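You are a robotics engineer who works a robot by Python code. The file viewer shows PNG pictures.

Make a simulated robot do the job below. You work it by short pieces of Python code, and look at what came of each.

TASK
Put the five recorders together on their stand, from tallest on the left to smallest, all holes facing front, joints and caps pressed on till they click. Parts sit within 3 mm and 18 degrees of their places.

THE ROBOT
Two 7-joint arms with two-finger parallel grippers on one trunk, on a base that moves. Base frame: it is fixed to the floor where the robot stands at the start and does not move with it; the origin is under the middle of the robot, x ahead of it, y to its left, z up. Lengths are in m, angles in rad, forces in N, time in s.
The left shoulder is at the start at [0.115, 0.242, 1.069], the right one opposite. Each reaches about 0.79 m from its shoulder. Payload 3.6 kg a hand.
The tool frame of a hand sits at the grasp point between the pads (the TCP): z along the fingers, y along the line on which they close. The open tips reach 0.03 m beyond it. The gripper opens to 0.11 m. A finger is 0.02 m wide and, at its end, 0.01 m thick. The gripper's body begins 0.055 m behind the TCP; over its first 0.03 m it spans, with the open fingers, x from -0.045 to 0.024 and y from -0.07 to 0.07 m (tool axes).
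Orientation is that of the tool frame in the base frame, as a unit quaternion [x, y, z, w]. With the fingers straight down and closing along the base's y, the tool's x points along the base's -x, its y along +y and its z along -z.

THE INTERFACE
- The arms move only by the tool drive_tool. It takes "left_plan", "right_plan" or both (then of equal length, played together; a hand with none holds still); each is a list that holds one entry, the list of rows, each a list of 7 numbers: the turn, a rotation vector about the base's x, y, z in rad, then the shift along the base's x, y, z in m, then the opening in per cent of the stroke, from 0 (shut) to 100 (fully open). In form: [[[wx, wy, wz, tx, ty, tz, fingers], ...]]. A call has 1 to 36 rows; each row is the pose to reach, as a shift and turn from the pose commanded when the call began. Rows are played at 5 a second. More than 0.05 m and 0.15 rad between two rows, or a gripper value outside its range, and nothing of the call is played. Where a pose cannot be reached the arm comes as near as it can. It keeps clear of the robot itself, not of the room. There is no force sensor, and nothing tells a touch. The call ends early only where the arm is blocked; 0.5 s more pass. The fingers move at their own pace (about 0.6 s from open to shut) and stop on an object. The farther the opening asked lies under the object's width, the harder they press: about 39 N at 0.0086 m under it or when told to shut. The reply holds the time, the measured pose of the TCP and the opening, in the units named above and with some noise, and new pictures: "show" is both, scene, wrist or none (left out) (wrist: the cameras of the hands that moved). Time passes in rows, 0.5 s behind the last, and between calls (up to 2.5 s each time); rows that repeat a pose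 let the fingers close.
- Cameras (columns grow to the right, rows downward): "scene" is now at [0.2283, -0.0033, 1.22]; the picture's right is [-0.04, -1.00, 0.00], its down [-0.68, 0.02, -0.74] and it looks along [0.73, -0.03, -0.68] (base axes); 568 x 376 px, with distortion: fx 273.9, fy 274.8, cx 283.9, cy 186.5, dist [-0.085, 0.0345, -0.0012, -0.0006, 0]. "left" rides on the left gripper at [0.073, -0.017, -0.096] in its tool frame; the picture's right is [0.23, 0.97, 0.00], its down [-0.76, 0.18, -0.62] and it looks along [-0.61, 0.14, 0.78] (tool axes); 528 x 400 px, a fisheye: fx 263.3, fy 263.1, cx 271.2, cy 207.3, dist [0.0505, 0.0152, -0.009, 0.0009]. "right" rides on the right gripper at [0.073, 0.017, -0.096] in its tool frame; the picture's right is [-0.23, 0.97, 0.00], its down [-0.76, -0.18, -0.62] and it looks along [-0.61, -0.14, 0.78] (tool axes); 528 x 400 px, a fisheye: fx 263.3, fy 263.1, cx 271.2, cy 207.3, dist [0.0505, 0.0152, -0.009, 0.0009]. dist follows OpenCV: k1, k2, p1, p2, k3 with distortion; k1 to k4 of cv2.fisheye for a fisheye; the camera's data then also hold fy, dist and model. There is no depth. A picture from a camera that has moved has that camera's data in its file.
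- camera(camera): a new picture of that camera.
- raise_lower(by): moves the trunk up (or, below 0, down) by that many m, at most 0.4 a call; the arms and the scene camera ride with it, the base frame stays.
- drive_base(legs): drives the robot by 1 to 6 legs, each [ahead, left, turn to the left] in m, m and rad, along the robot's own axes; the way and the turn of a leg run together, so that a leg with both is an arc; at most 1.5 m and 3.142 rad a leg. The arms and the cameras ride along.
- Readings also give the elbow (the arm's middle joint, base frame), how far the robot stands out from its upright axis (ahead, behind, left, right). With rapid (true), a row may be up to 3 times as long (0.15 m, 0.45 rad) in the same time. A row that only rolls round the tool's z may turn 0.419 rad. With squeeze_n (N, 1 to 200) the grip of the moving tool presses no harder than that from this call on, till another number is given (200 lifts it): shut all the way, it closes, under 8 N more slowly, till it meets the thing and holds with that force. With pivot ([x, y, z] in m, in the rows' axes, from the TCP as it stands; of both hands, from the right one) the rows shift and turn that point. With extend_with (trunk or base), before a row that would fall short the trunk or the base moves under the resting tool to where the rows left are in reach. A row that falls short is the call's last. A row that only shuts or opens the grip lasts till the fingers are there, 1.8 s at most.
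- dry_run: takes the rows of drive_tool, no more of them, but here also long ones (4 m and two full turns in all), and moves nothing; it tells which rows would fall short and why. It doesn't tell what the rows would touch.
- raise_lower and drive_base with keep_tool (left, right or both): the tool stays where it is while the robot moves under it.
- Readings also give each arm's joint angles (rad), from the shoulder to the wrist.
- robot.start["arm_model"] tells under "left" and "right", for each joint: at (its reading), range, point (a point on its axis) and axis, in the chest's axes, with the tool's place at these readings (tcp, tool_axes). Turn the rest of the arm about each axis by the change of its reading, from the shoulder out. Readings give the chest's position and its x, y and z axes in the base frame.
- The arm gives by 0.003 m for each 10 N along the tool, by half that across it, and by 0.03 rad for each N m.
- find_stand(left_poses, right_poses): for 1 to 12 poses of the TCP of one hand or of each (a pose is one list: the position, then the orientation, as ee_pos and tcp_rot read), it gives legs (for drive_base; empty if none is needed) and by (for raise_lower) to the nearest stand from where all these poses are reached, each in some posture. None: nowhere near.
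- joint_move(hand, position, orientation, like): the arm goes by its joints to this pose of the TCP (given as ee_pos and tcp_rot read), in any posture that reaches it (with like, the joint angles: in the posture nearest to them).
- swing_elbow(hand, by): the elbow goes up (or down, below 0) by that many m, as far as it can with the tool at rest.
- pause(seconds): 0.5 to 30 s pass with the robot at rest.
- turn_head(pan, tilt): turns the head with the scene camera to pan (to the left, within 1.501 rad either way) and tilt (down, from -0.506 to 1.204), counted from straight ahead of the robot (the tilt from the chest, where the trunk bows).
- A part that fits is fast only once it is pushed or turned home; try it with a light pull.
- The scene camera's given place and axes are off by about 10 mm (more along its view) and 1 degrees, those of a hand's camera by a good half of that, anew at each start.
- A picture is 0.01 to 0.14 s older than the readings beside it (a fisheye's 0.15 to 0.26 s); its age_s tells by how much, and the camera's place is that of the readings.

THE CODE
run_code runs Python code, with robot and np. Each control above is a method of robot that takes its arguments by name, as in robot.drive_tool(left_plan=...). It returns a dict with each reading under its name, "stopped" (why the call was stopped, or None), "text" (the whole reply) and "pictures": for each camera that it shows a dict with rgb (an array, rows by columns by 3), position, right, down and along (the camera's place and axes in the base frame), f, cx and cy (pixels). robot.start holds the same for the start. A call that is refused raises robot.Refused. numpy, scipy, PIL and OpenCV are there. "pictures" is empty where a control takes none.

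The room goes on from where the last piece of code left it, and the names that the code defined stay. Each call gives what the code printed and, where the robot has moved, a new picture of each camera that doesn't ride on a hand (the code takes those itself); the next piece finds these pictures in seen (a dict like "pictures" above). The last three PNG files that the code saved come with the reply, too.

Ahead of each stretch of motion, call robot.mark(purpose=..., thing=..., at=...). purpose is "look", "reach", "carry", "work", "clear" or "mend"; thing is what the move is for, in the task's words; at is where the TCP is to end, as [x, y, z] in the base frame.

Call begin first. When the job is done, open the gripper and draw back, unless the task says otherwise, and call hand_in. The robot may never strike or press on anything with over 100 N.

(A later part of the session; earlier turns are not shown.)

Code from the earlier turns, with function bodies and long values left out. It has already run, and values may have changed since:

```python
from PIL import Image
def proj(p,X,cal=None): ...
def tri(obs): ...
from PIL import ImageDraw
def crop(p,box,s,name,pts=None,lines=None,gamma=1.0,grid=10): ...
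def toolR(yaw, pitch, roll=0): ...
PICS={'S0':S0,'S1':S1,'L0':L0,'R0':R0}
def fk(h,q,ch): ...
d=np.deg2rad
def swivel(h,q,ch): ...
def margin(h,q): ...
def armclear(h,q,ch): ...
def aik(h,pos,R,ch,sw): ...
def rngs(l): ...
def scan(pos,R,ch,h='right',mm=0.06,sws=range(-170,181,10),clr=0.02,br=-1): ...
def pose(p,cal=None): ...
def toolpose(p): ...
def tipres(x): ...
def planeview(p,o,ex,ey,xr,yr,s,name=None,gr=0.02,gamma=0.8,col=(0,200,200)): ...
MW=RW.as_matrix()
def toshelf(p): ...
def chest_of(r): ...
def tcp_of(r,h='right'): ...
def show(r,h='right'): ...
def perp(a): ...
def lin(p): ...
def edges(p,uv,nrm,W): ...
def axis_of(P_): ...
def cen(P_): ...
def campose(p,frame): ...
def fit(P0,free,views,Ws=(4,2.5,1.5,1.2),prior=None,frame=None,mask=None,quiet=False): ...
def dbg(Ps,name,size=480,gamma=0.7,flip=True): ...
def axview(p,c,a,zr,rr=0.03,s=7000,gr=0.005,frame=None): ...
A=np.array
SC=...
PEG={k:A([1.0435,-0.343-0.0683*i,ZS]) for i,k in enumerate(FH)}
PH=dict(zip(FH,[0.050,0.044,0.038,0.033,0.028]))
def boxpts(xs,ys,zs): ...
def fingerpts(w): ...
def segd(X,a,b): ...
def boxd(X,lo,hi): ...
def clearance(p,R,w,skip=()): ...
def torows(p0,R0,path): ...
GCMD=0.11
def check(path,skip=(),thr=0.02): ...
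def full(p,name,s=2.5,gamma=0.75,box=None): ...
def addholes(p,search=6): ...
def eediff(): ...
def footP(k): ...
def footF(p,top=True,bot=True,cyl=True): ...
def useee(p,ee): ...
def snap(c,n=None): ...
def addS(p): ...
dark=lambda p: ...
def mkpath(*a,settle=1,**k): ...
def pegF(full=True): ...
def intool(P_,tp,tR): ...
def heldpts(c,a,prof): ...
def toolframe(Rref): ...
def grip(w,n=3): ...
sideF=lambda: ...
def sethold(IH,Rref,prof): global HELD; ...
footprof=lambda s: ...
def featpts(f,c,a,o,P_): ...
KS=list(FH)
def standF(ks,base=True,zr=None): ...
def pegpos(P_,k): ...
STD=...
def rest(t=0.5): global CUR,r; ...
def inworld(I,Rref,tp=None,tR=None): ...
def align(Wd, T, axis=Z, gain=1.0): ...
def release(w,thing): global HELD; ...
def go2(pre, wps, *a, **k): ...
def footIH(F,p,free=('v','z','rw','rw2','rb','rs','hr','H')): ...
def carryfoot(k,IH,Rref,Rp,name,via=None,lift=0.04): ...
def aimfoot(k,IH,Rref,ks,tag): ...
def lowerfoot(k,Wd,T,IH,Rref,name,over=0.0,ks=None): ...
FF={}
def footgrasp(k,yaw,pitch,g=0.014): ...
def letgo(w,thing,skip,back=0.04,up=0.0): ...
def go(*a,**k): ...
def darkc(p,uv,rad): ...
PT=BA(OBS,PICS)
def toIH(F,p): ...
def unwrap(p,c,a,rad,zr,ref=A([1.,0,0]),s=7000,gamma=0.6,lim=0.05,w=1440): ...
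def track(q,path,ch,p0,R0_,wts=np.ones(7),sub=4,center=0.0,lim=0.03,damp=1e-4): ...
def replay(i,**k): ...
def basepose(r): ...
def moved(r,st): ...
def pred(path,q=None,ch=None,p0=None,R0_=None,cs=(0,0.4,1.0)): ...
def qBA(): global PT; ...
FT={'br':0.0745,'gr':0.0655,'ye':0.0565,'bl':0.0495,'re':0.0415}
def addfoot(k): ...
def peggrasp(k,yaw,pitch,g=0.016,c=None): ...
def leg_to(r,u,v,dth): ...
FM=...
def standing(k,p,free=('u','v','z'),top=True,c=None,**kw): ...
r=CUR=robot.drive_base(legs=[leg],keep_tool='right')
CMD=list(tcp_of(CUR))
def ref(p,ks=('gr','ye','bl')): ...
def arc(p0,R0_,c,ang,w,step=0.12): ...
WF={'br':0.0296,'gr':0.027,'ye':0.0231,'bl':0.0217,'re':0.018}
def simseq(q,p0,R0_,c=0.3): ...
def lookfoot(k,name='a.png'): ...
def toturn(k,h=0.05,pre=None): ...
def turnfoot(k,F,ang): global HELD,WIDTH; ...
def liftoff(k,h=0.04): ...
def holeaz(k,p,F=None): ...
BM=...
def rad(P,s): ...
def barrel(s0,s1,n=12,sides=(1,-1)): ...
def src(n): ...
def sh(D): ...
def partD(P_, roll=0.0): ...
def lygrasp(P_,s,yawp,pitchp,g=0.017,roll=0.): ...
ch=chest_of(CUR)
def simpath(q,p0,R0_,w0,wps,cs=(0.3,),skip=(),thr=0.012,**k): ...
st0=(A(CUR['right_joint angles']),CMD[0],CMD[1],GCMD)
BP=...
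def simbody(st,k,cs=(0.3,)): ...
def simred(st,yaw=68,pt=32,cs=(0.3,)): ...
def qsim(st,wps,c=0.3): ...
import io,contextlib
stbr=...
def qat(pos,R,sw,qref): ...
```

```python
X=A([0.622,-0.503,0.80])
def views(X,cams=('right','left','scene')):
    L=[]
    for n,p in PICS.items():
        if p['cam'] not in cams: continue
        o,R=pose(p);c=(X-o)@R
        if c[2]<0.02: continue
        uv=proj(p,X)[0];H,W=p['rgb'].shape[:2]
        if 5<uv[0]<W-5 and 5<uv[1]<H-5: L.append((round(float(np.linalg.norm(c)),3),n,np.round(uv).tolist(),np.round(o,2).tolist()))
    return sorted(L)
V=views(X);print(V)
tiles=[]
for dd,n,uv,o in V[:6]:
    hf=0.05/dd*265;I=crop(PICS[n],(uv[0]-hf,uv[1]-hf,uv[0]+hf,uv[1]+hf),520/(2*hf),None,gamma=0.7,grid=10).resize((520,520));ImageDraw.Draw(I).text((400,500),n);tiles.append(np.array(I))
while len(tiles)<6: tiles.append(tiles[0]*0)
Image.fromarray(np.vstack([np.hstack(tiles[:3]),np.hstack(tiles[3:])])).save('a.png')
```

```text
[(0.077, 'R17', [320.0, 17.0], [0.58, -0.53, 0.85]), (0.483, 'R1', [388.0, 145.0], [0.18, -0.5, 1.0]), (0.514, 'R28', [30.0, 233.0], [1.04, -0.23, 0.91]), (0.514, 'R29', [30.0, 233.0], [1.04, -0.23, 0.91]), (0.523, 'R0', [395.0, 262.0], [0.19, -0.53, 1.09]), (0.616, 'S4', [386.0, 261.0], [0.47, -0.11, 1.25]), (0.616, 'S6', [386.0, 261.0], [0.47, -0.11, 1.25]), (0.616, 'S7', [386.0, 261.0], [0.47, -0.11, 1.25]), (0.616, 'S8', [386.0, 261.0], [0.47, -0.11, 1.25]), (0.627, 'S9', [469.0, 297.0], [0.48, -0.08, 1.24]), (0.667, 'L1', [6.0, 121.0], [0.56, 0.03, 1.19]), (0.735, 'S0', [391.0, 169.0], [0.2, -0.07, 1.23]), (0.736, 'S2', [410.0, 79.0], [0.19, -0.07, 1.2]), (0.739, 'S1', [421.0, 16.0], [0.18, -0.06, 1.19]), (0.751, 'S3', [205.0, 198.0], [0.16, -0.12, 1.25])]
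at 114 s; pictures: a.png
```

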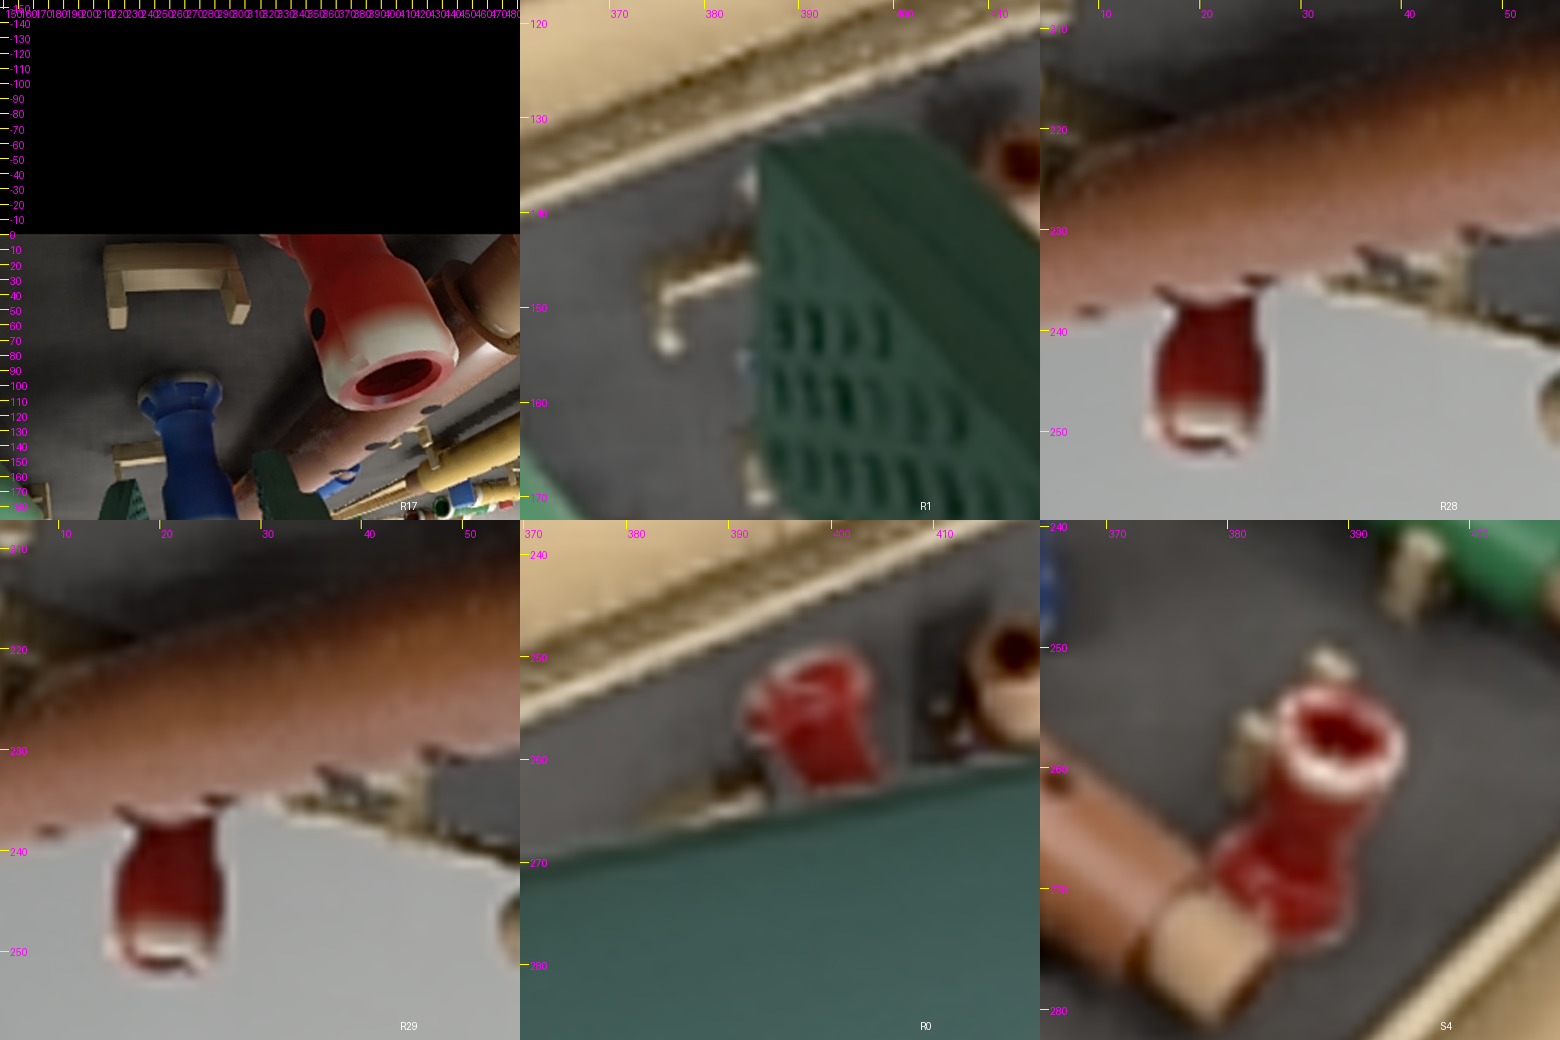

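```python
c1=tri([(PICS['R17'],A([307,57.])),(PICS['S4'],A([382.3,256.5]))]);c2=tri([(PICS['R17'],A([226,60.])),(PICS['S4'],A([388.5,251.1]))]);print(c1,c2)
for i,c in enumerate((c1[0],c2[0])): SC['post%d'%i]=(A([c[0],c[1],0.787]),c-[0,0,0.001],0.0035)
for yaw,pt,g in [(68,30,0.018),(72,31,0.019),(75,31,0.02),(80,32,0.02)]:
    pg,Rg=footgrasp('re',yaw,pt,g);print(yaw,pt,pg,check([(pg,Rg,0.031)],skip=('reF',),thr=0.015))
```

```text
(array([ 0.6332, -0.504 ,  0.8046]), [array([ 0.4, -0.8]), array([-0. , -0.1])]) (array([ 0.6338, -0.5269,  0.8049]), [array([ 0.6, -1.2]), array([-0. , -0.2])])
68 30 [ 0.6113 -0.5003  0.8366] {'brB': (0.006, 'fing', 0), 'post0': (0.0011, 'fing', 0)}
72 31 [ 0.6117 -0.5012  0.8373] {'brB': (0.0077, 'fing', 0), 'post0': (0.0023, 'fing', 0)}
75 31 [ 0.612  -0.5019  0.8381] {'brB': (0.0092, 'fing', 0), 'post0': (0.0033, 'fing', 0)}
80 32 [ 0.6128 -0.5023  0.8379] {'brB': (0.0105, 'fing', 0), 'post0': (0.0047, 'fing', 0)}
at 114 s; pictures: none, as the robot has not moved
```

```python
pg,Rg=footgrasp('re',75,31,0.02);zt=Rg.as_matrix()[:,2];pre=pg+[0,0,0.022]-0.008*zt
robot.mark(purpose='reach',thing='foot of the red recorder',at=[round(float(x),4) for x in MW@pre])
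r=CUR=robot.swing_elbow(hand='right',by=-0.028);show(r);ch=chest_of(CUR);print(tcp_of(CUR)[0]-CMD[0])
wps=[(CMD[0]+[-0.05,0,0.01],CMD[1],None),(pre+[0.02,0,0.035],Rg,0.033),(pre,Rg,None,0.025)]
pred(mkpath(CMD[0],CMD[1],GCMD,wps,settle=0));go(wps,dry=True,settle=0)
```

```text
t 115.3 stopped None tcp [ 1.0395 -0.354   0.9224] w 0.0444 q [ 1.46  0.86 -0.27  0.61  2.08 -2.4  -0.63] sw 31 elb [ 0.76  -0.398  1.03 ] chest [ 0.362 -0.061  1.082] {'back': 0.012}
[-0.0015 -0.0009  0.0005]
  c 0 [-0.69  0.41  1.52  2.11  2.79 -2.58 -0.29] sw 56 maxerr 0.0000 minmarg 0.03 q6 [-2.58 -2.15] {'right': 0.043}
  c 0.4 [-0.77  0.42  1.5   2.11  2.69 -2.4  -0.45] sw 62 maxerr 0.0000 minmarg 0.07 q6 [-2.45 -2.05] {'right': 0.043}
  c 1.0 [-0.87  0.42  1.48  2.11  2.62 -2.24 -0.58] sw 68 maxerr 0.0000 minmarg 0.12 q6 [-2.44 -1.94] {'right': 0.043}
14 rows; clear {'reF': (0.0128, 'fing', 13), 'brF': (0.0106, 'fing', 0)}
every row is in reach
at 115 s; pictures: scene
```

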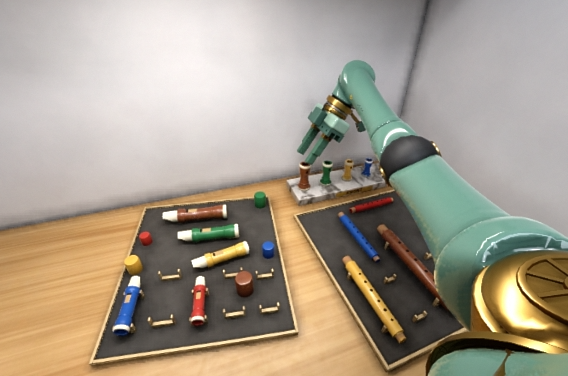

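```python
go(wps,'reach','foot of the red recorder',settle=0);rest();p=snap('right');full(p,'b.png',2.2)
FM['re']={k:FF['re'][k] for k in ('s','H','ri','rs','hr','rb','rw','rw2','rt')}
F=fit(dict(FF['re'],tu=0.,tv=0.),['u','v','z','ri','rs'],[(p,sideF()+[('circ','H','ri',-170,170,20)])],Ws=(7,4,2,1.2),prior={'rs':(0.0096,0.0003),'z':(0.7886,0.001)});dbg([F],'a.png',700)
```

```text
14 rows; clear {'reF': (0.0128, 'fing', 13), 'brF': (0.0106, 'fing', 0)}
err mm [ 0.1 -1.  -0.2] mrad [-3.1  0.3  0.4]
t 119.3 stopped None tcp [ 0.6111 -0.5068  0.8668] w 0.0327 q [-0.8   0.42  1.49  2.11  2.66 -2.35 -0.49] sw 64 elb [ 0.323 -0.512  0.942] chest [ 0.362 -0.06   1.083] {'right': 0.045}
t 119.8 moved [0.1 0.1 0.1] [-1.7 -0.9 -0.4]
u=0.6115(0.1) v=-0.4976(0.4) z=0.7938(0.3) ri=0.0062(0.1) rs=0.0091(0.1) [('R31', 65, 78, 0.29)]
at 120 s; pictures: scene, b.png, a.png
```

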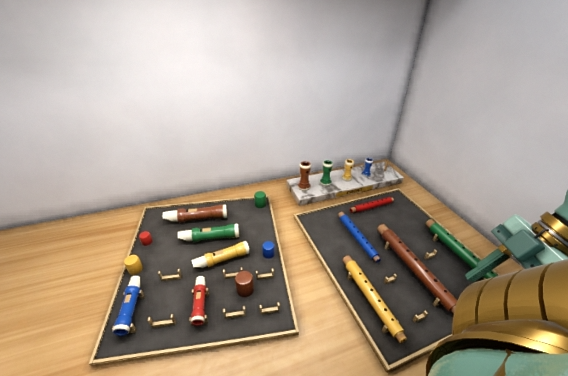

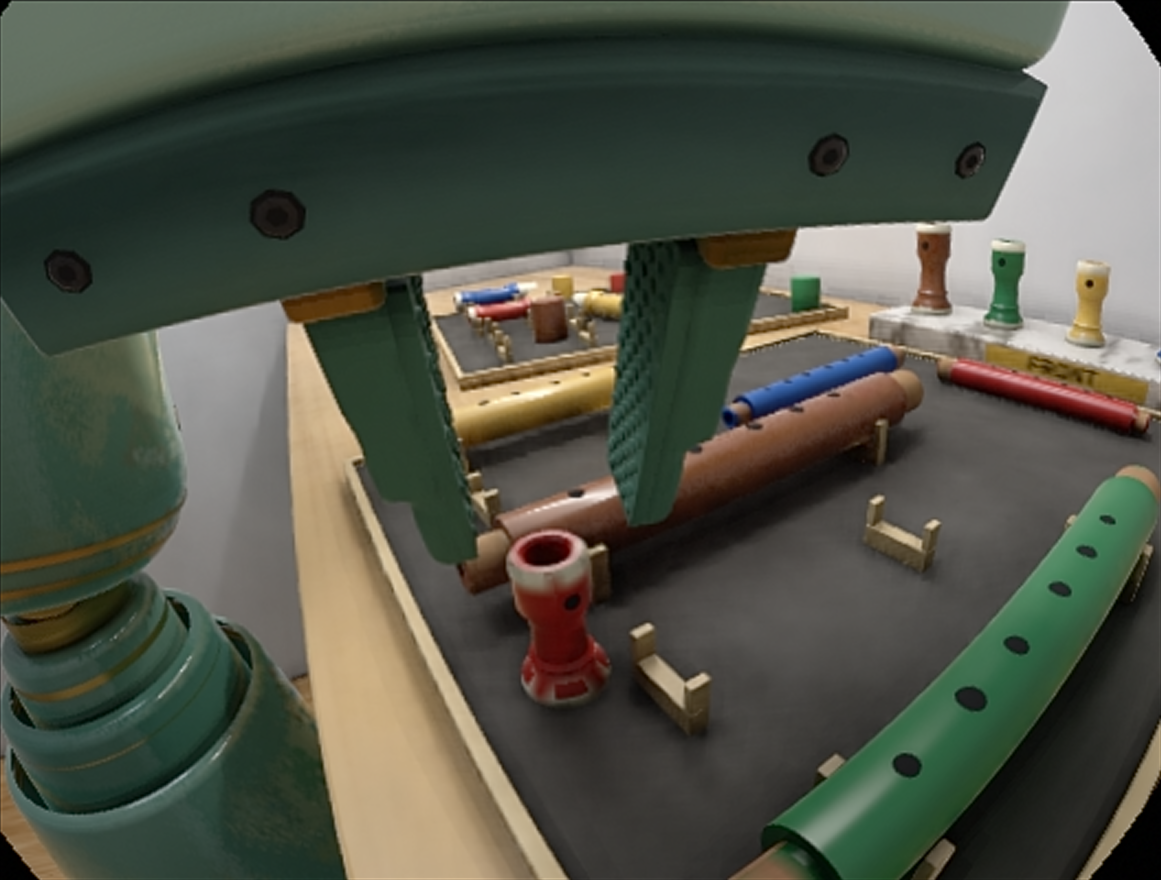

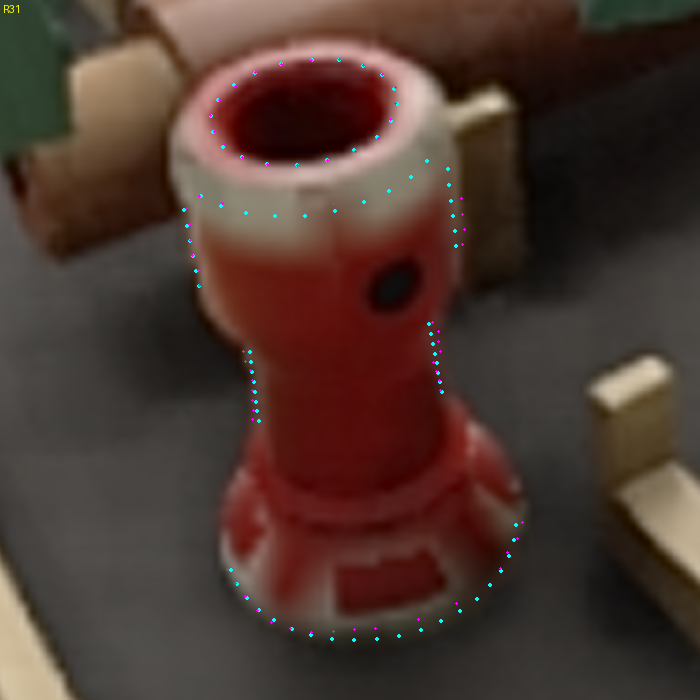

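```python
p=PICS['R31']
print({k:np.round(v,4).tolist() for k,v in PT.items() if k.startswith('hgr') or k.startswith('hbr')})
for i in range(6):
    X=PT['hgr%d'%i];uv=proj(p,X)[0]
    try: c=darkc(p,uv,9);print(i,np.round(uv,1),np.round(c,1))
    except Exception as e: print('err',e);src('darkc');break
for z in (0.7865,0.7885):
    F=fit(dict(FF['re'],tu=0.,tv=0.,u=0.6125,v=-0.4915,z=z,ri=0.0066,H=0.041),['u','v','H','ri','rs','rb','rw','rw2'],[(p,sideF()[1:]+[('circ','H','ri',-170,170,20)])],Ws=(7,4,2,1.2))
dbg([F],'a.png',700);print(holeaz('re',p,F))
```

```text
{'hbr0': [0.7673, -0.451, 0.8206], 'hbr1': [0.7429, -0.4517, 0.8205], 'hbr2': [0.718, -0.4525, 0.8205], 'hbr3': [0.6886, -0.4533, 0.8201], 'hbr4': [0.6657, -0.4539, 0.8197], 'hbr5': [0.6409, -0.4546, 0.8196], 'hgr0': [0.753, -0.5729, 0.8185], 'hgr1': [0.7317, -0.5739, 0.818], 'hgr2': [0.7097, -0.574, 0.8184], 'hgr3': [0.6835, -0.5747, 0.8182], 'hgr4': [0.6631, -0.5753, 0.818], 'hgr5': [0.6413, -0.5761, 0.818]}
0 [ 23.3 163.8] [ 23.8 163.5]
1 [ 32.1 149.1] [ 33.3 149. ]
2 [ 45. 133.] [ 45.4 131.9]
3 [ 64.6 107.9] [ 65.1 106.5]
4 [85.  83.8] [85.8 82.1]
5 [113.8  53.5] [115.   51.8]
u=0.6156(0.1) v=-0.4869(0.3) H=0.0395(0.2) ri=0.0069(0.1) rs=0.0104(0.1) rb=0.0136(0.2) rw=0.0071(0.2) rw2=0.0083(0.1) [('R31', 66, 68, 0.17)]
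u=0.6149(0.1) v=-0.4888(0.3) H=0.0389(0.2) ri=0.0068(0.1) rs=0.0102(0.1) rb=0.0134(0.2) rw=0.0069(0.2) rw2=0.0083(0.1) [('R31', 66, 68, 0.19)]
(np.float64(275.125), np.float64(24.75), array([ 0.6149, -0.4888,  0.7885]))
at 120 s; pictures: a.png
```

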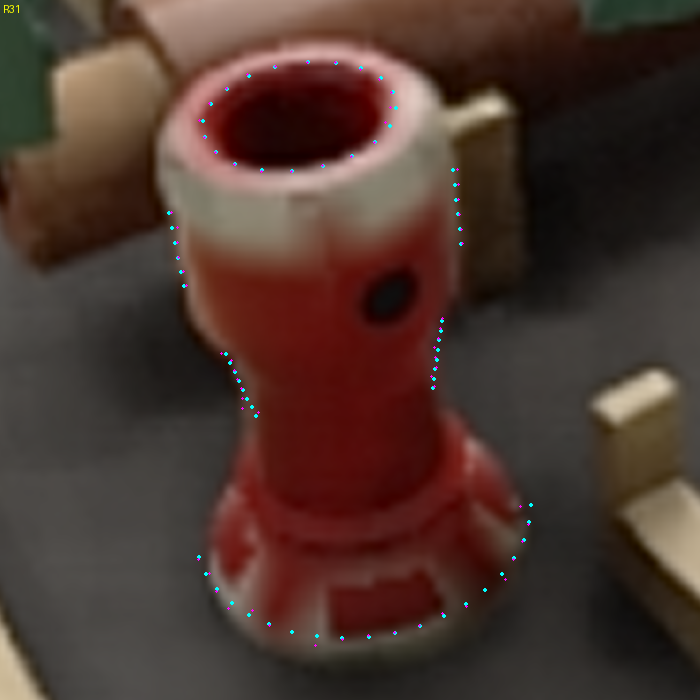

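```python
top=[('circ','H','ri',-170,170,24)]
F=fit(dict(FF['re'],tu=0.,tv=0.,u=0.6142,v=-0.4905,z=0.787,ri=0.0066,H=0.042,rs=0.01),['u','v','H','ri','rs'],[(p,sideF()[1:2]+top),(PICS['R17'],top)],Ws=(5,3,2,1.2))
dbg([F],'a.png',600);print(holeaz('re',p,F))
```

```text
u=0.6135(0.1) v=-0.4931(0.1) H=0.0432(0.1) ri=0.0066(0.0) rs=0.0098(0.1) [('R31', 36, 36, 0.24), ('R17', 24, 24, 0.11)]
(np.float64(274.5), np.float64(25.0), array([ 0.6135, -0.4931,  0.787 ]))
at 120 s; pictures: a.png
```

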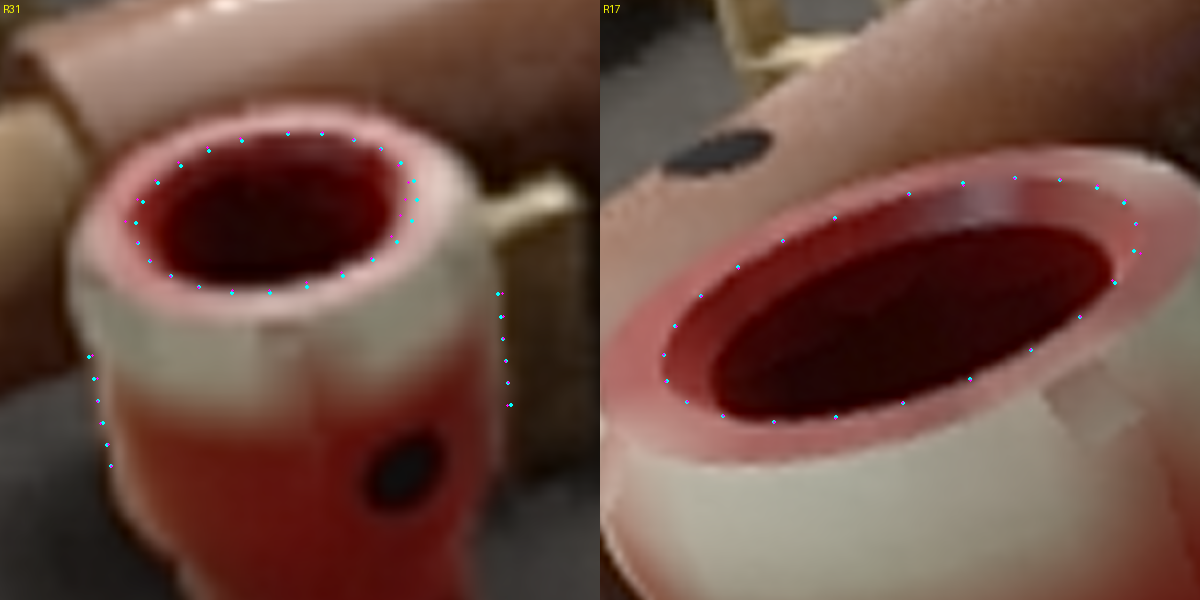

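```python
FF['re'].update(u=0.6138,v=-0.4925,z=0.7878,H=0.042,ri=0.0066,rs=0.0098,rb=0.0128,rw=0.0068,rw2=0.0066)
FM['re']={k:FF['re'][k] for k in ('s','H','ri','rs','hr','rb','rw','rw2','rt')}
pg,Rg=footgrasp('re',75,31,0.02)
go([(pg+[0,0,0.012],Rg,None,0.02),(pg,Rg,None,0.012)],'reach','foot of the red recorder',skip=('reF',),settle=0,minclr=0.001)
rest();p=snap('right');full(p,'b.png',2.2)
F=fit(dict(FF['re'],tu=0.,tv=0.),['u','v','z'],[(p,sideF()[1:2]+top)],Ws=(5,3,2,1.2));dbg([F],'a.png',600)
IH,Rref=toIH(F,p);print(cen(IH))
```

```text
3 rows; clear {'brB': (0.0105, 'fing', 2), 'post0': (0.0039, 'fing', 2)}
err mm [-0.8 -1.7  0.5] mrad [-3.8  1.5  2.2]
t 120.9 stopped None tcp [ 0.6104 -0.5042  0.8399] w 0.0327 q [-0.76  0.39  1.43  2.1   2.58 -2.33 -0.55] sw 63 elb [ 0.322 -0.5    0.927] chest [ 0.363 -0.06   1.08 ] {'table': 0.084, 'right': 0.047}
t 121.4 moved [ 0.3 -0.3 -0.4] [-0.7 -2.6 -0.8]
u=0.6134(0.2) v=-0.4926(0.6) z=0.7871(0.3) [('R32', 34, 36, 0.16)]
[ 0.0121  0.0005 -0.0524]
at 121 s; pictures: scene, b.png, a.png
```

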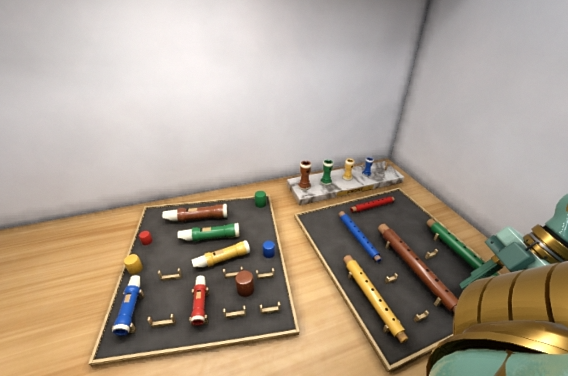

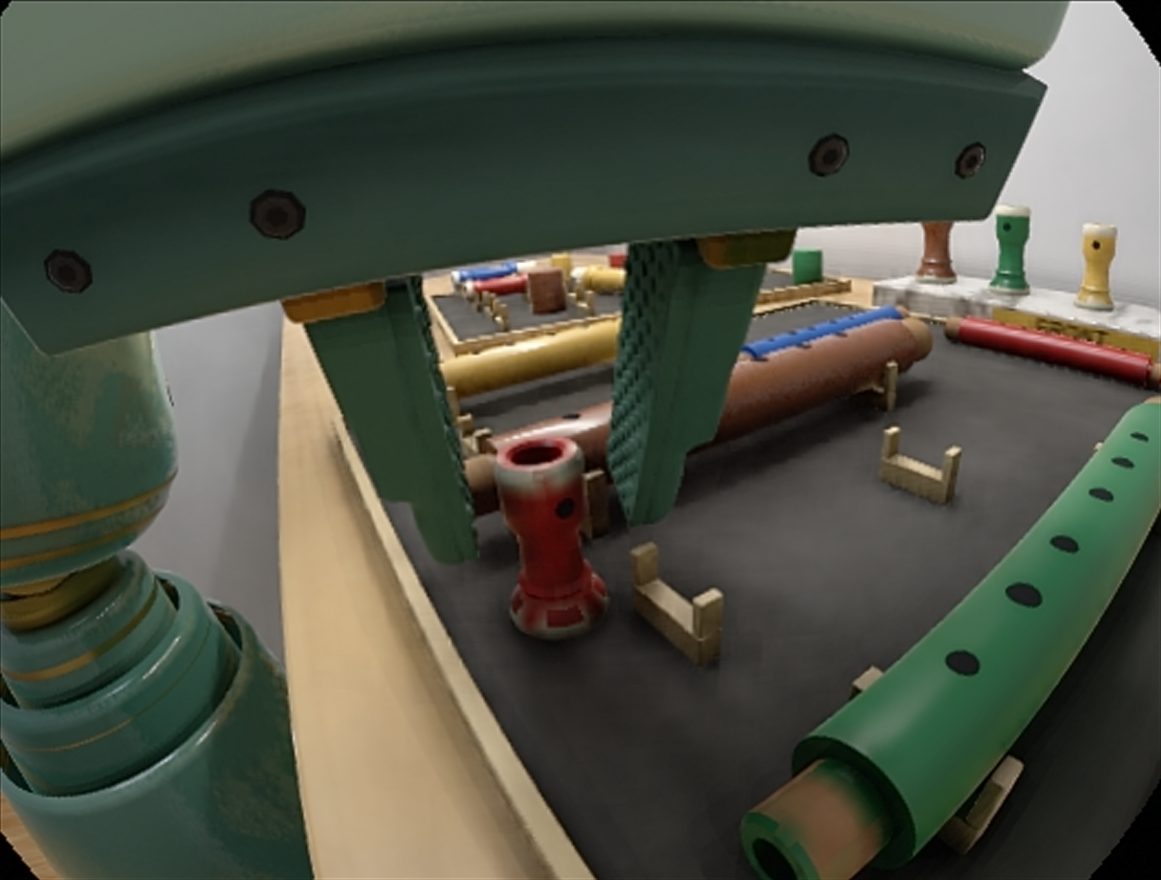

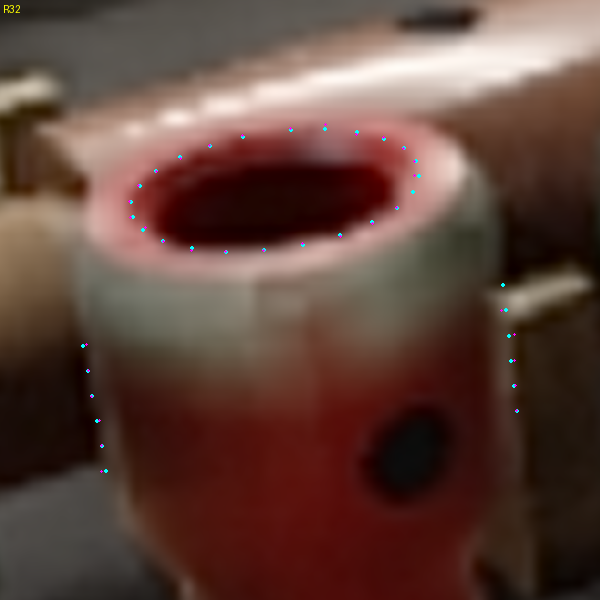

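```python
IH['v']=0.
go([],'reach','foot of the red recorder',extra=grip(0.010,1),skip=('reF',),minclr=0.0)
Rp=toolR(d(-20),d(31));k='re'
sethold(IH,Rref,footprof(IH['s']));SC.pop('reF',None)
hov=PEG[k]+[0,0,PH[k]+0.010]-(Rp*Rref.inv()).apply(cen(IH));zp=Rp.as_matrix()[:,2];back=-zp*[1,1,0]/np.linalg.norm(zp[:2])
wps=[(CMD[0]+[0,0,0.05],CMD[1],None),(hov+0.07*back+[0,0,0.025],Rp,None),(hov,Rp,None)]
pred(mkpath(CMD[0],CMD[1],GCMD,wps,settle=0,blend=0.02));go(wps,dry=True,settle=0,blend=0.02)
```

```text
1 rows; clear {'brB': (0.0105, 'fing', 0), 'post0': (0.0052, 'fing', 0)}
err mm [-0.2 -2.6  0.6] mrad [-5.8  1.   0.5]
t 121.9 stopped None tcp [ 0.6109 -0.5051  0.84  ] w 0.0192 q [-0.76  0.39  1.43  2.1   2.58 -2.33 -0.55] sw 63 elb [ 0.326 -0.498  0.928] chest [ 0.363 -0.06   1.08 ] {'table': 0.083, 'right': 0.046}
  c 0 [-0.75  1.66  0.86  1.02  1.81 -1.11  0.66] sw 99 maxerr 0.0000 minmarg 0.17 q6 [-2.32 -1.11] {'right': 0.043}
  c 0.4 [-0.36  1.75  0.28  1.02  1.96 -0.98  0.62] sw 112 maxerr 0.0000 minmarg 0.19 q6 [-2.28 -0.98] {'right': 0.043}
  c 1.0 [ 0.71  1.22  0.11  1.02  1.34 -1.58  0.66] sw 53 maxerr 0.0000 minmarg 0.20 q6 [-2.24 -1.58] {'right': 0.043}
18 rows; clear {'tray': (0.0135, 'held', 0), 'brB': (0.0125, 'held', 0), 'reP': (0.0122, 'held', 17), 'post0': (0.0092, 'held', 0)}
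every row is in reach
at 122 s; pictures: scene
```

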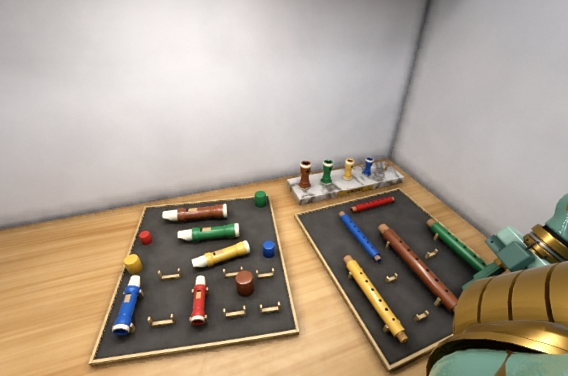

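```python
WF['re']=0.0192
go(wps,'carry','foot of the red recorder',settle=0,blend=0.02)
rest();p=snap('right');full(p,'b.png',2.2)
S_=fit(STD,['u','v','z'],[(p,standF(['re'],True,{'re':(0.003,PH['re']-0.008)}))],Ws=(6,3,1.5,1.2),prior={'z':(0.8020,0.0007)})
I=fit(IH,['v','z'],[(p,sideF()[1:2]+top)],frame=toolframe(Rref));print('in hand',cen(I)-cen(IH))
Wd=inworld(I,Rref);T=pegpos(S_,'re');print('peg',T,'foot',cen(Wd),Wd['tu'],Wd['tv']);dbg([S_,I],'a.png',700)
```

```text
18 rows; clear {'tray': (0.0135, 'held', 0), 'brB': (0.0125, 'held', 0), 'reP': (0.0122, 'held', 17), 'post0': (0.0092, 'held', 0)}
err mm [-1.3 -1.  -1.6] mrad [ 1.  -2.2 -1.5]
t 126.6 stopped None tcp [ 1.0298 -0.6105  0.8913] w 0.0191 q [-0.72  1.66  0.81  1.04  1.8  -1.09  0.67] sw 100 elb [ 0.652 -0.535  1.085] chest [ 0.362 -0.061  1.082] {'back': 0.068, 'right': 0.016}
t 127.1 moved [-0.1 -0.1 -0.1] [ 1.3 -0.4  2.5]
u=1.0425(0.7) v=-0.4799(0.3) z=0.8017(0.8) [('R33', 21, 21, 0.14)]
v=0.0003(0.1) z=-0.0520(0.1) [('R33', 27, 36, 0.25)]
in hand [0.     0.0003 0.0004]
peg [ 1.0435 -0.6157  0.8017] foot [ 1.0416 -0.6142  0.8392] -0.007315431334931601 -0.0031119804180374847
at 127 s; pictures: scene, b.png, a.png
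```

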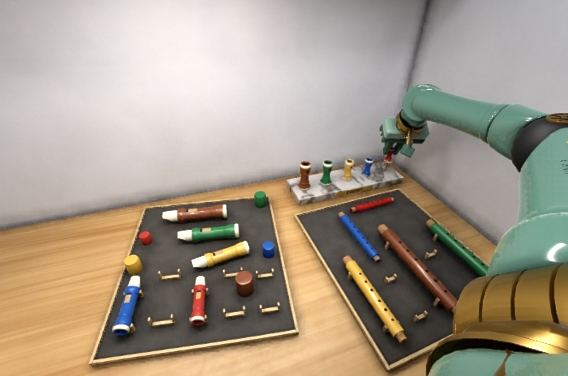

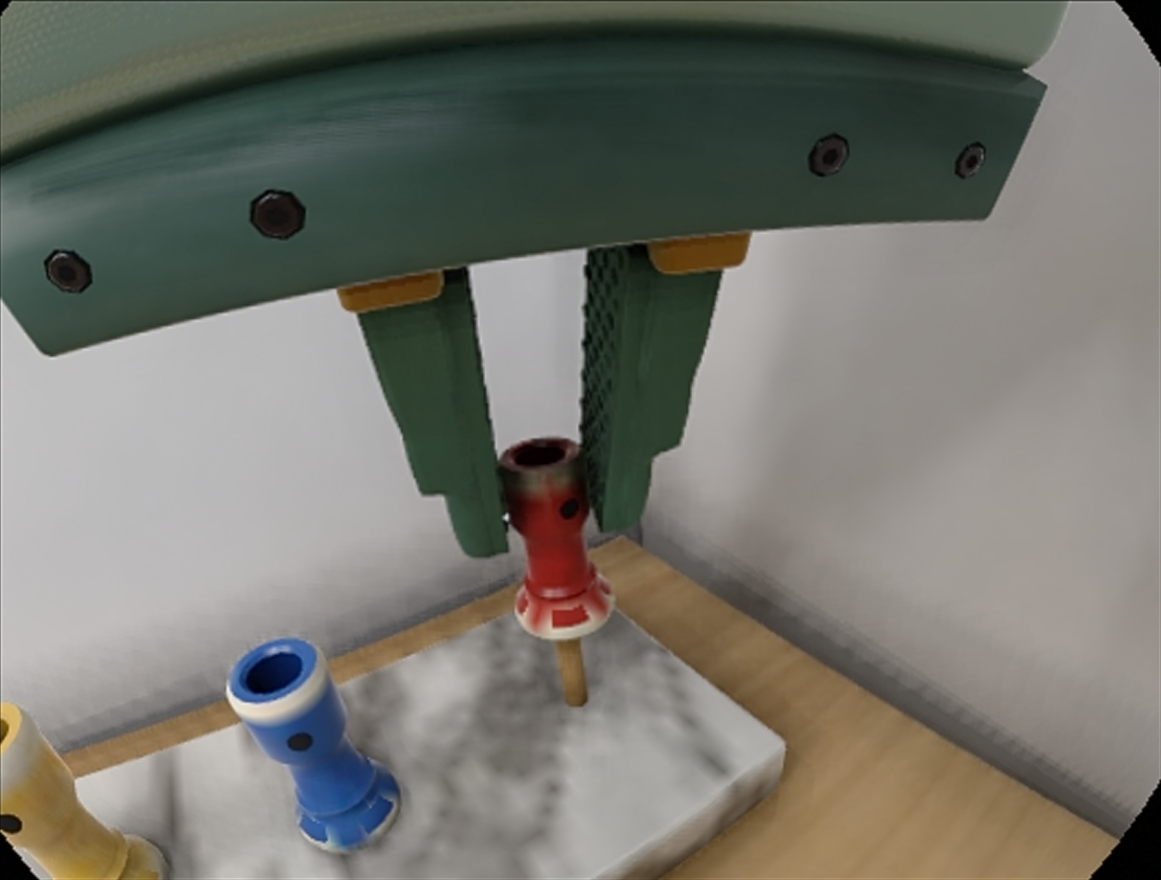

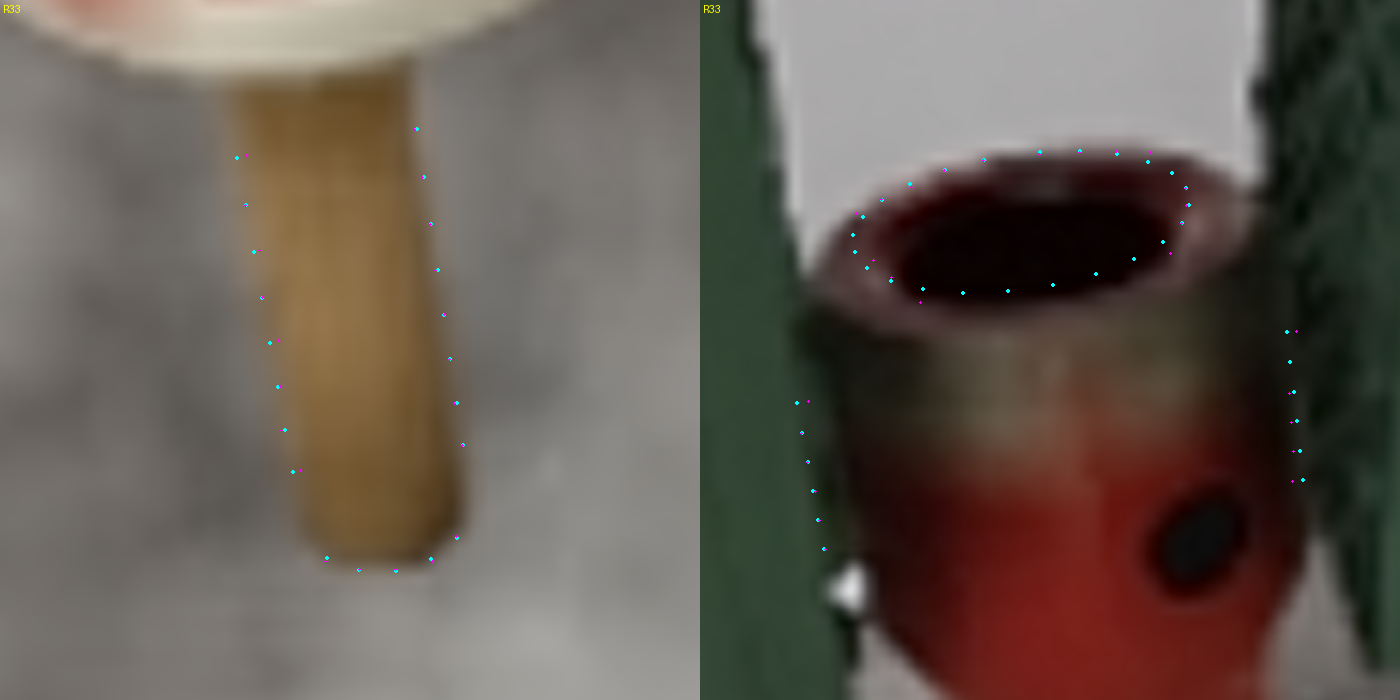

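```python
Wd=inworld(IH,Rref);p=lowerfoot('re',Wd,A([1.0433,-0.6154,0.802]),IH,Rref,'red',over=0.0003)
for k in ('bl','ye'):
    F=standing(k,p,('u','v','z'),prior={'z':(0.804,0.0007)})
```

```text
corr [ 0.0022 -0.0007 -0.0368]
4 rows; clear {}
err mm [-1.4 -1.   0.4] mrad [0.2 0.4 0.7]
t 128.3 stopped None tcp [ 1.032  -0.6112  0.8562] w 0.0191 q [-0.84  1.71  0.75  0.99  1.88 -0.94  0.61] sw 110 elb [ 0.664 -0.526  1.092] chest [ 0.362 -0.061  1.082] {'table': 0.098, 'back': 0.065, 'right': 0.015}
t 128.8 moved [0.  0.1 0. ] [-1.8  0.6 -0.5]
u=0.0139(0.5) v=-0.0011(0.1) z=-0.0539(0.6) tu=-0.0230(14.4) tv=0.0373(4.2) [('R34', 51, 58, 0.26)]
in hand [ 0.0017 -0.0011 -0.0015] foot [ 1.0445 -0.6171  0.8023] -0.0052171262131959365 0.046925359362569044
u=1.0445(0.2) v=-0.5465(0.0) z=0.8027(0.1) [('R34', 64, 68, 0.25)]
u=1.0428(0.8) v=-0.4793(0.6) z=0.8042(0.7) [('R34', 14, 68, 0.26)]
at 129 s; pictures: scene, b.png
```

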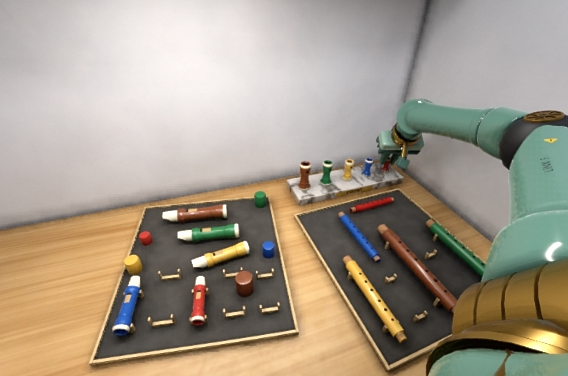

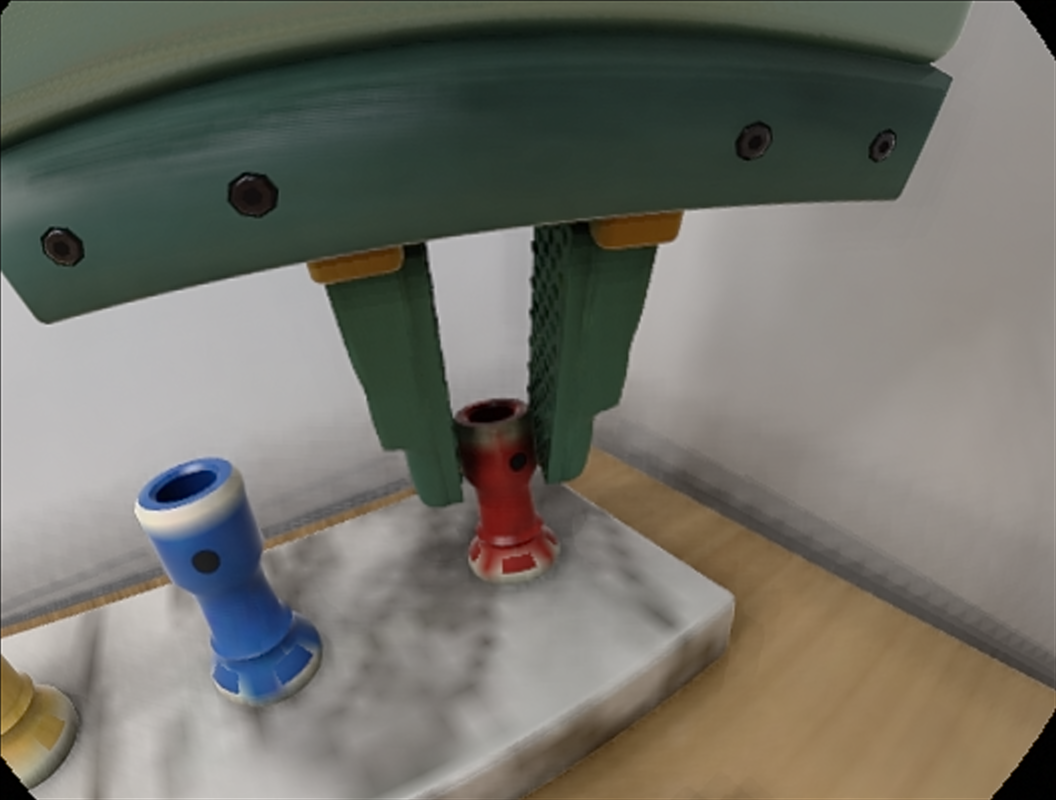

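```python
ch=chest_of(CUR);addfoot('re')
BP={'br':(0.066,0,68,0.018),'gr':(0.064,0,68,0.018),'ye':(0.066,0,65,0.018),'bl':(0.05,0,75,0.024),'re':(0.045,-3,75,0.0245)}
def qbody(st,k,c):
    s,yp,pp,g=BP[k];pg,Rg,Rp=lygrasp(BM[k],s,yp,pp,g)
    s1,t1=qsim(st,[(st[1]+[-0.04,0.005,0.02],st[2],None),(pg+[0,0,0.05],Rg,0.04),(pg,Rg,None,0.02)],c)
    pl=PEG[k]+[0,0,FT[k]+0.012+s]-g*Rp.as_matrix()[:,2]
    s2,t2=qsim(s1,[(pg+[0.01,0,0.05],Rg,None),(pl+[-0.05,0,0.01],Rp,None),(pl,Rp,None)],c)
    print(' ',k,np.round(s1[0],1),t1,'|',t2,np.round(s2[0],1));return s2
st0=(A(CUR['right_joint angles']),CMD[0],CMD[1],GCMD)
for order in (['re','bl','ye','br','gr'],['br','gr','ye','bl','re']):
  for c in (0.05,0.4):
    print(order,c);st=st0
    for k in order: st=qbody(st,k,c)
```

```text
['re', 'bl', 'ye', 'br', 'gr'] 0.05
  re [-0.6  1.6  0.6  1.5  1.8 -1.6 -0.6] sw 102 err0.000 mg0.40 q6[-1.86 -1.01] cl0.076 | sw  28 err0.000 mg0.59 q6[-1.81 -0.87] cl-0.005 [ 0.2  0.8  0.9  1.4  1.3 -0.9 -0.3]
  bl [-0.6  1.5  0.6  1.9  2.3 -1.9  1.3] sw  97 err0.000 mg0.47 q6[-2.19 -0.90] cl0.001 | sw  26 err0.000 mg0.48 q6[-2.15 -0.96] cl-0.022 [ 0.3  0.7  0.8  1.6  1.1 -1.  -0.1]
  ye [-0.9  1.4  0.8  2.3  2.4 -2.   1.7] sw  94 err0.000 mg0.16 q6[-2.28 -0.99] cl-0.017 | sw  42 err0.000 mg0.19 q6[-2.28 -1.16] cl0.020 [ 0.2  0.9  0.6  1.8  1.  -1.2  0.5]
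  br [-0.9  1.   1.1  2.2  2.4 -2.4  1.5] sw  86 err0.000 mg0.09 q6[-2.47 -1.20] cl0.028 | sw 102 err0.000 mg0.10 q6[-2.45 -0.98] cl0.045 [-0.2  1.7  0.2  2.   0.6 -1.   1.8]
  gr [-0.9  1.   1.2  1.8  2.4 -2.5  1.1] sw  83 err0.000 mg0.06 q6[-2.59 -1.06] cl0.046 | sw  43 err0.000 mg0.08 q6[-2.58 -1.20] cl0.013 [ 0.3  0.9  0.5  1.9  0.8 -1.2  0.7]
['re', 'bl', 'ye', 'br', 'gr'] 0.4
  re [ 0.2  1.4 -0.   1.5  1.7 -1.9 -0.6] sw  84 err0.000 mg0.45 q6[-2.01 -1.00] cl0.080 | sw  13 err0.000 mg0.85 q6[-2.02 -1.04] cl-0.023 [ 0.4  0.7  1.   1.4  1.2 -1.  -0.3]
  bl [-0.2  1.5  0.3  1.9  2.3 -2.   1.3] sw  94 err0.000 mg0.46 q6[-2.24 -1.06] cl-0.016 | sw  19 err0.000 mg0.47 q6[-2.34 -1.04] cl-0.034 [ 0.3  0.6  0.9  1.6  1.1 -1.  -0.1]
  ye [-0.6  1.4  0.6  2.3  2.4 -2.1  1.7] sw  90 err0.000 mg0.16 q6[-2.31 -1.05] cl-0.022 | sw  28 err0.000 mg0.19 q6[-2.43 -1.31] cl-0.012 [ 0.4  0.7  0.7  1.8  1.  -1.3  0.4]
  br [-1.   1.   1.1  2.2  2.4 -2.4  1.5] sw  86 err0.000 mg0.09 q6[-2.49 -1.34] cl0.001 | sw  61 err0.000 mg0.09 q6[-2.43 -1.24] cl0.045 [ 0.4  1.1  0.1  2.   0.7 -1.2  1.2]
  gr [-1.   1.   1.2  1.8  2.4 -2.5  1.1] sw  85 err0.000 mg0.06 q6[-2.59 -1.29] cl0.046 | sw  44 err0.000 mg0.05 q6[-2.54 -1.19] cl0.015 [ 0.3  0.9  0.4  1.9  0.8 -1.2  0.7]
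['br', 'gr', 'ye', 'bl', 're'] 0.05
  br [-1.   1.1  1.1  2.2  2.4 -2.3  1.4] sw  88 err0.000 mg0.04 q6[-2.41 -1.01] cl0.044 | sw  99 err0.000 mg0.06 q6[-2.41 -1.00] cl0.045 [-0.4  1.6  0.4  2.   0.6 -1.   1.8]
  gr [-1.   1.   1.2  1.8  2.4 -2.5  1.1] sw  84 err0.000 mg0.04 q6[-2.56 -1.06] cl0.045 | sw  48 err0.000 mg0.06 q6[-2.55 -1.16] cl0.025 [ 0.2  0.9  0.4  1.9  0.8 -1.2  0.8]
  ye [-0.6  1.4  0.6  2.3  2.4 -2.1  1.8] sw  90 err0.000 mg0.16 q6[-2.34 -1.20] cl0.032 | sw  19 err0.000 mg0.19 q6[-2.40 -1.40] cl-0.022 [ 0.5  0.7  0.7  1.8  1.  -1.4  0.3]
  bl [-0.1  1.4  0.2  1.9  2.3 -2.1  1.4] sw  89 err0.000 mg0.44 q6[-2.34 -1.44] cl-0.014 | sw   3 err0.000 mg0.46 q6[-2.38 -1.22] cl-0.042 [ 0.5  0.5  1.   1.6  1.1 -1.2 -0.2]
  re [ 0.3  1.3  0.1  1.5  1.7 -2.  -0.6] sw  78 err0.000 mg0.75 q6[-2.12 -1.25] cl-0.035 | sw   5 err0.000 mg0.76 q6[-2.11 -1.13] cl-0.025 [ 0.5  0.6  1.   1.4  1.2 -1.1 -0.4]
['br', 'gr', 'ye', 'bl', 're'] 0.4
  br [-0.9  1.   1.1  2.2  2.4 -2.4  1.5] sw  86 err0.000 mg0.11 q6[-2.51 -1.00] cl0.045 | sw  61 err0.000 mg0.09 q6[-2.44 -1.24] cl0.045 [ 0.4  1.1  0.1  2.   0.7 -1.2  1.2]
  gr [-1.   1.   1.2  1.8  2.4 -2.5  1.1] sw  85 err0.000 mg0.06 q6[-2.59 -1.29] cl0.046 | sw  44 err0.000 mg0.05 q6[-2.54 -1.19] cl0.015 [ 0.3  0.9  0.4  1.9  0.8 -1.2  0.7]
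  ye [-0.5  1.3  0.5  2.3  2.4 -2.2  1.8] sw  87 err0.000 mg0.16 q6[-2.37 -1.23] cl0.023 | sw  27 err0.000 mg0.19 q6[-2.45 -1.32] cl-0.014 [ 0.4  0.7  0.7  1.8  1.  -1.3  0.4]
  bl [-0.1  1.5  0.2  1.9  2.3 -2.   1.3] sw  92 err0.000 mg0.45 q6[-2.26 -1.35] cl-0.001 | sw  19 err0.000 mg0.47 q6[-2.36 -1.04] cl-0.034 [ 0.3  0.6  0.9  1.6  1.1 -1.  -0.1]
  re [-0.2  1.7  0.1  1.5  1.9 -1.5 -0.7] sw 110 err0.000 mg0.75 q6[-2.00 -1.06] cl-0.023 | sw 107 err0.000 mg0.48 q6[-1.72 0.15] cl0.068 [ 1.9  1.8 -2.   1.4  2.   0.1 -0.4]
at 129 s; pictures: none, as the robot has not moved
```

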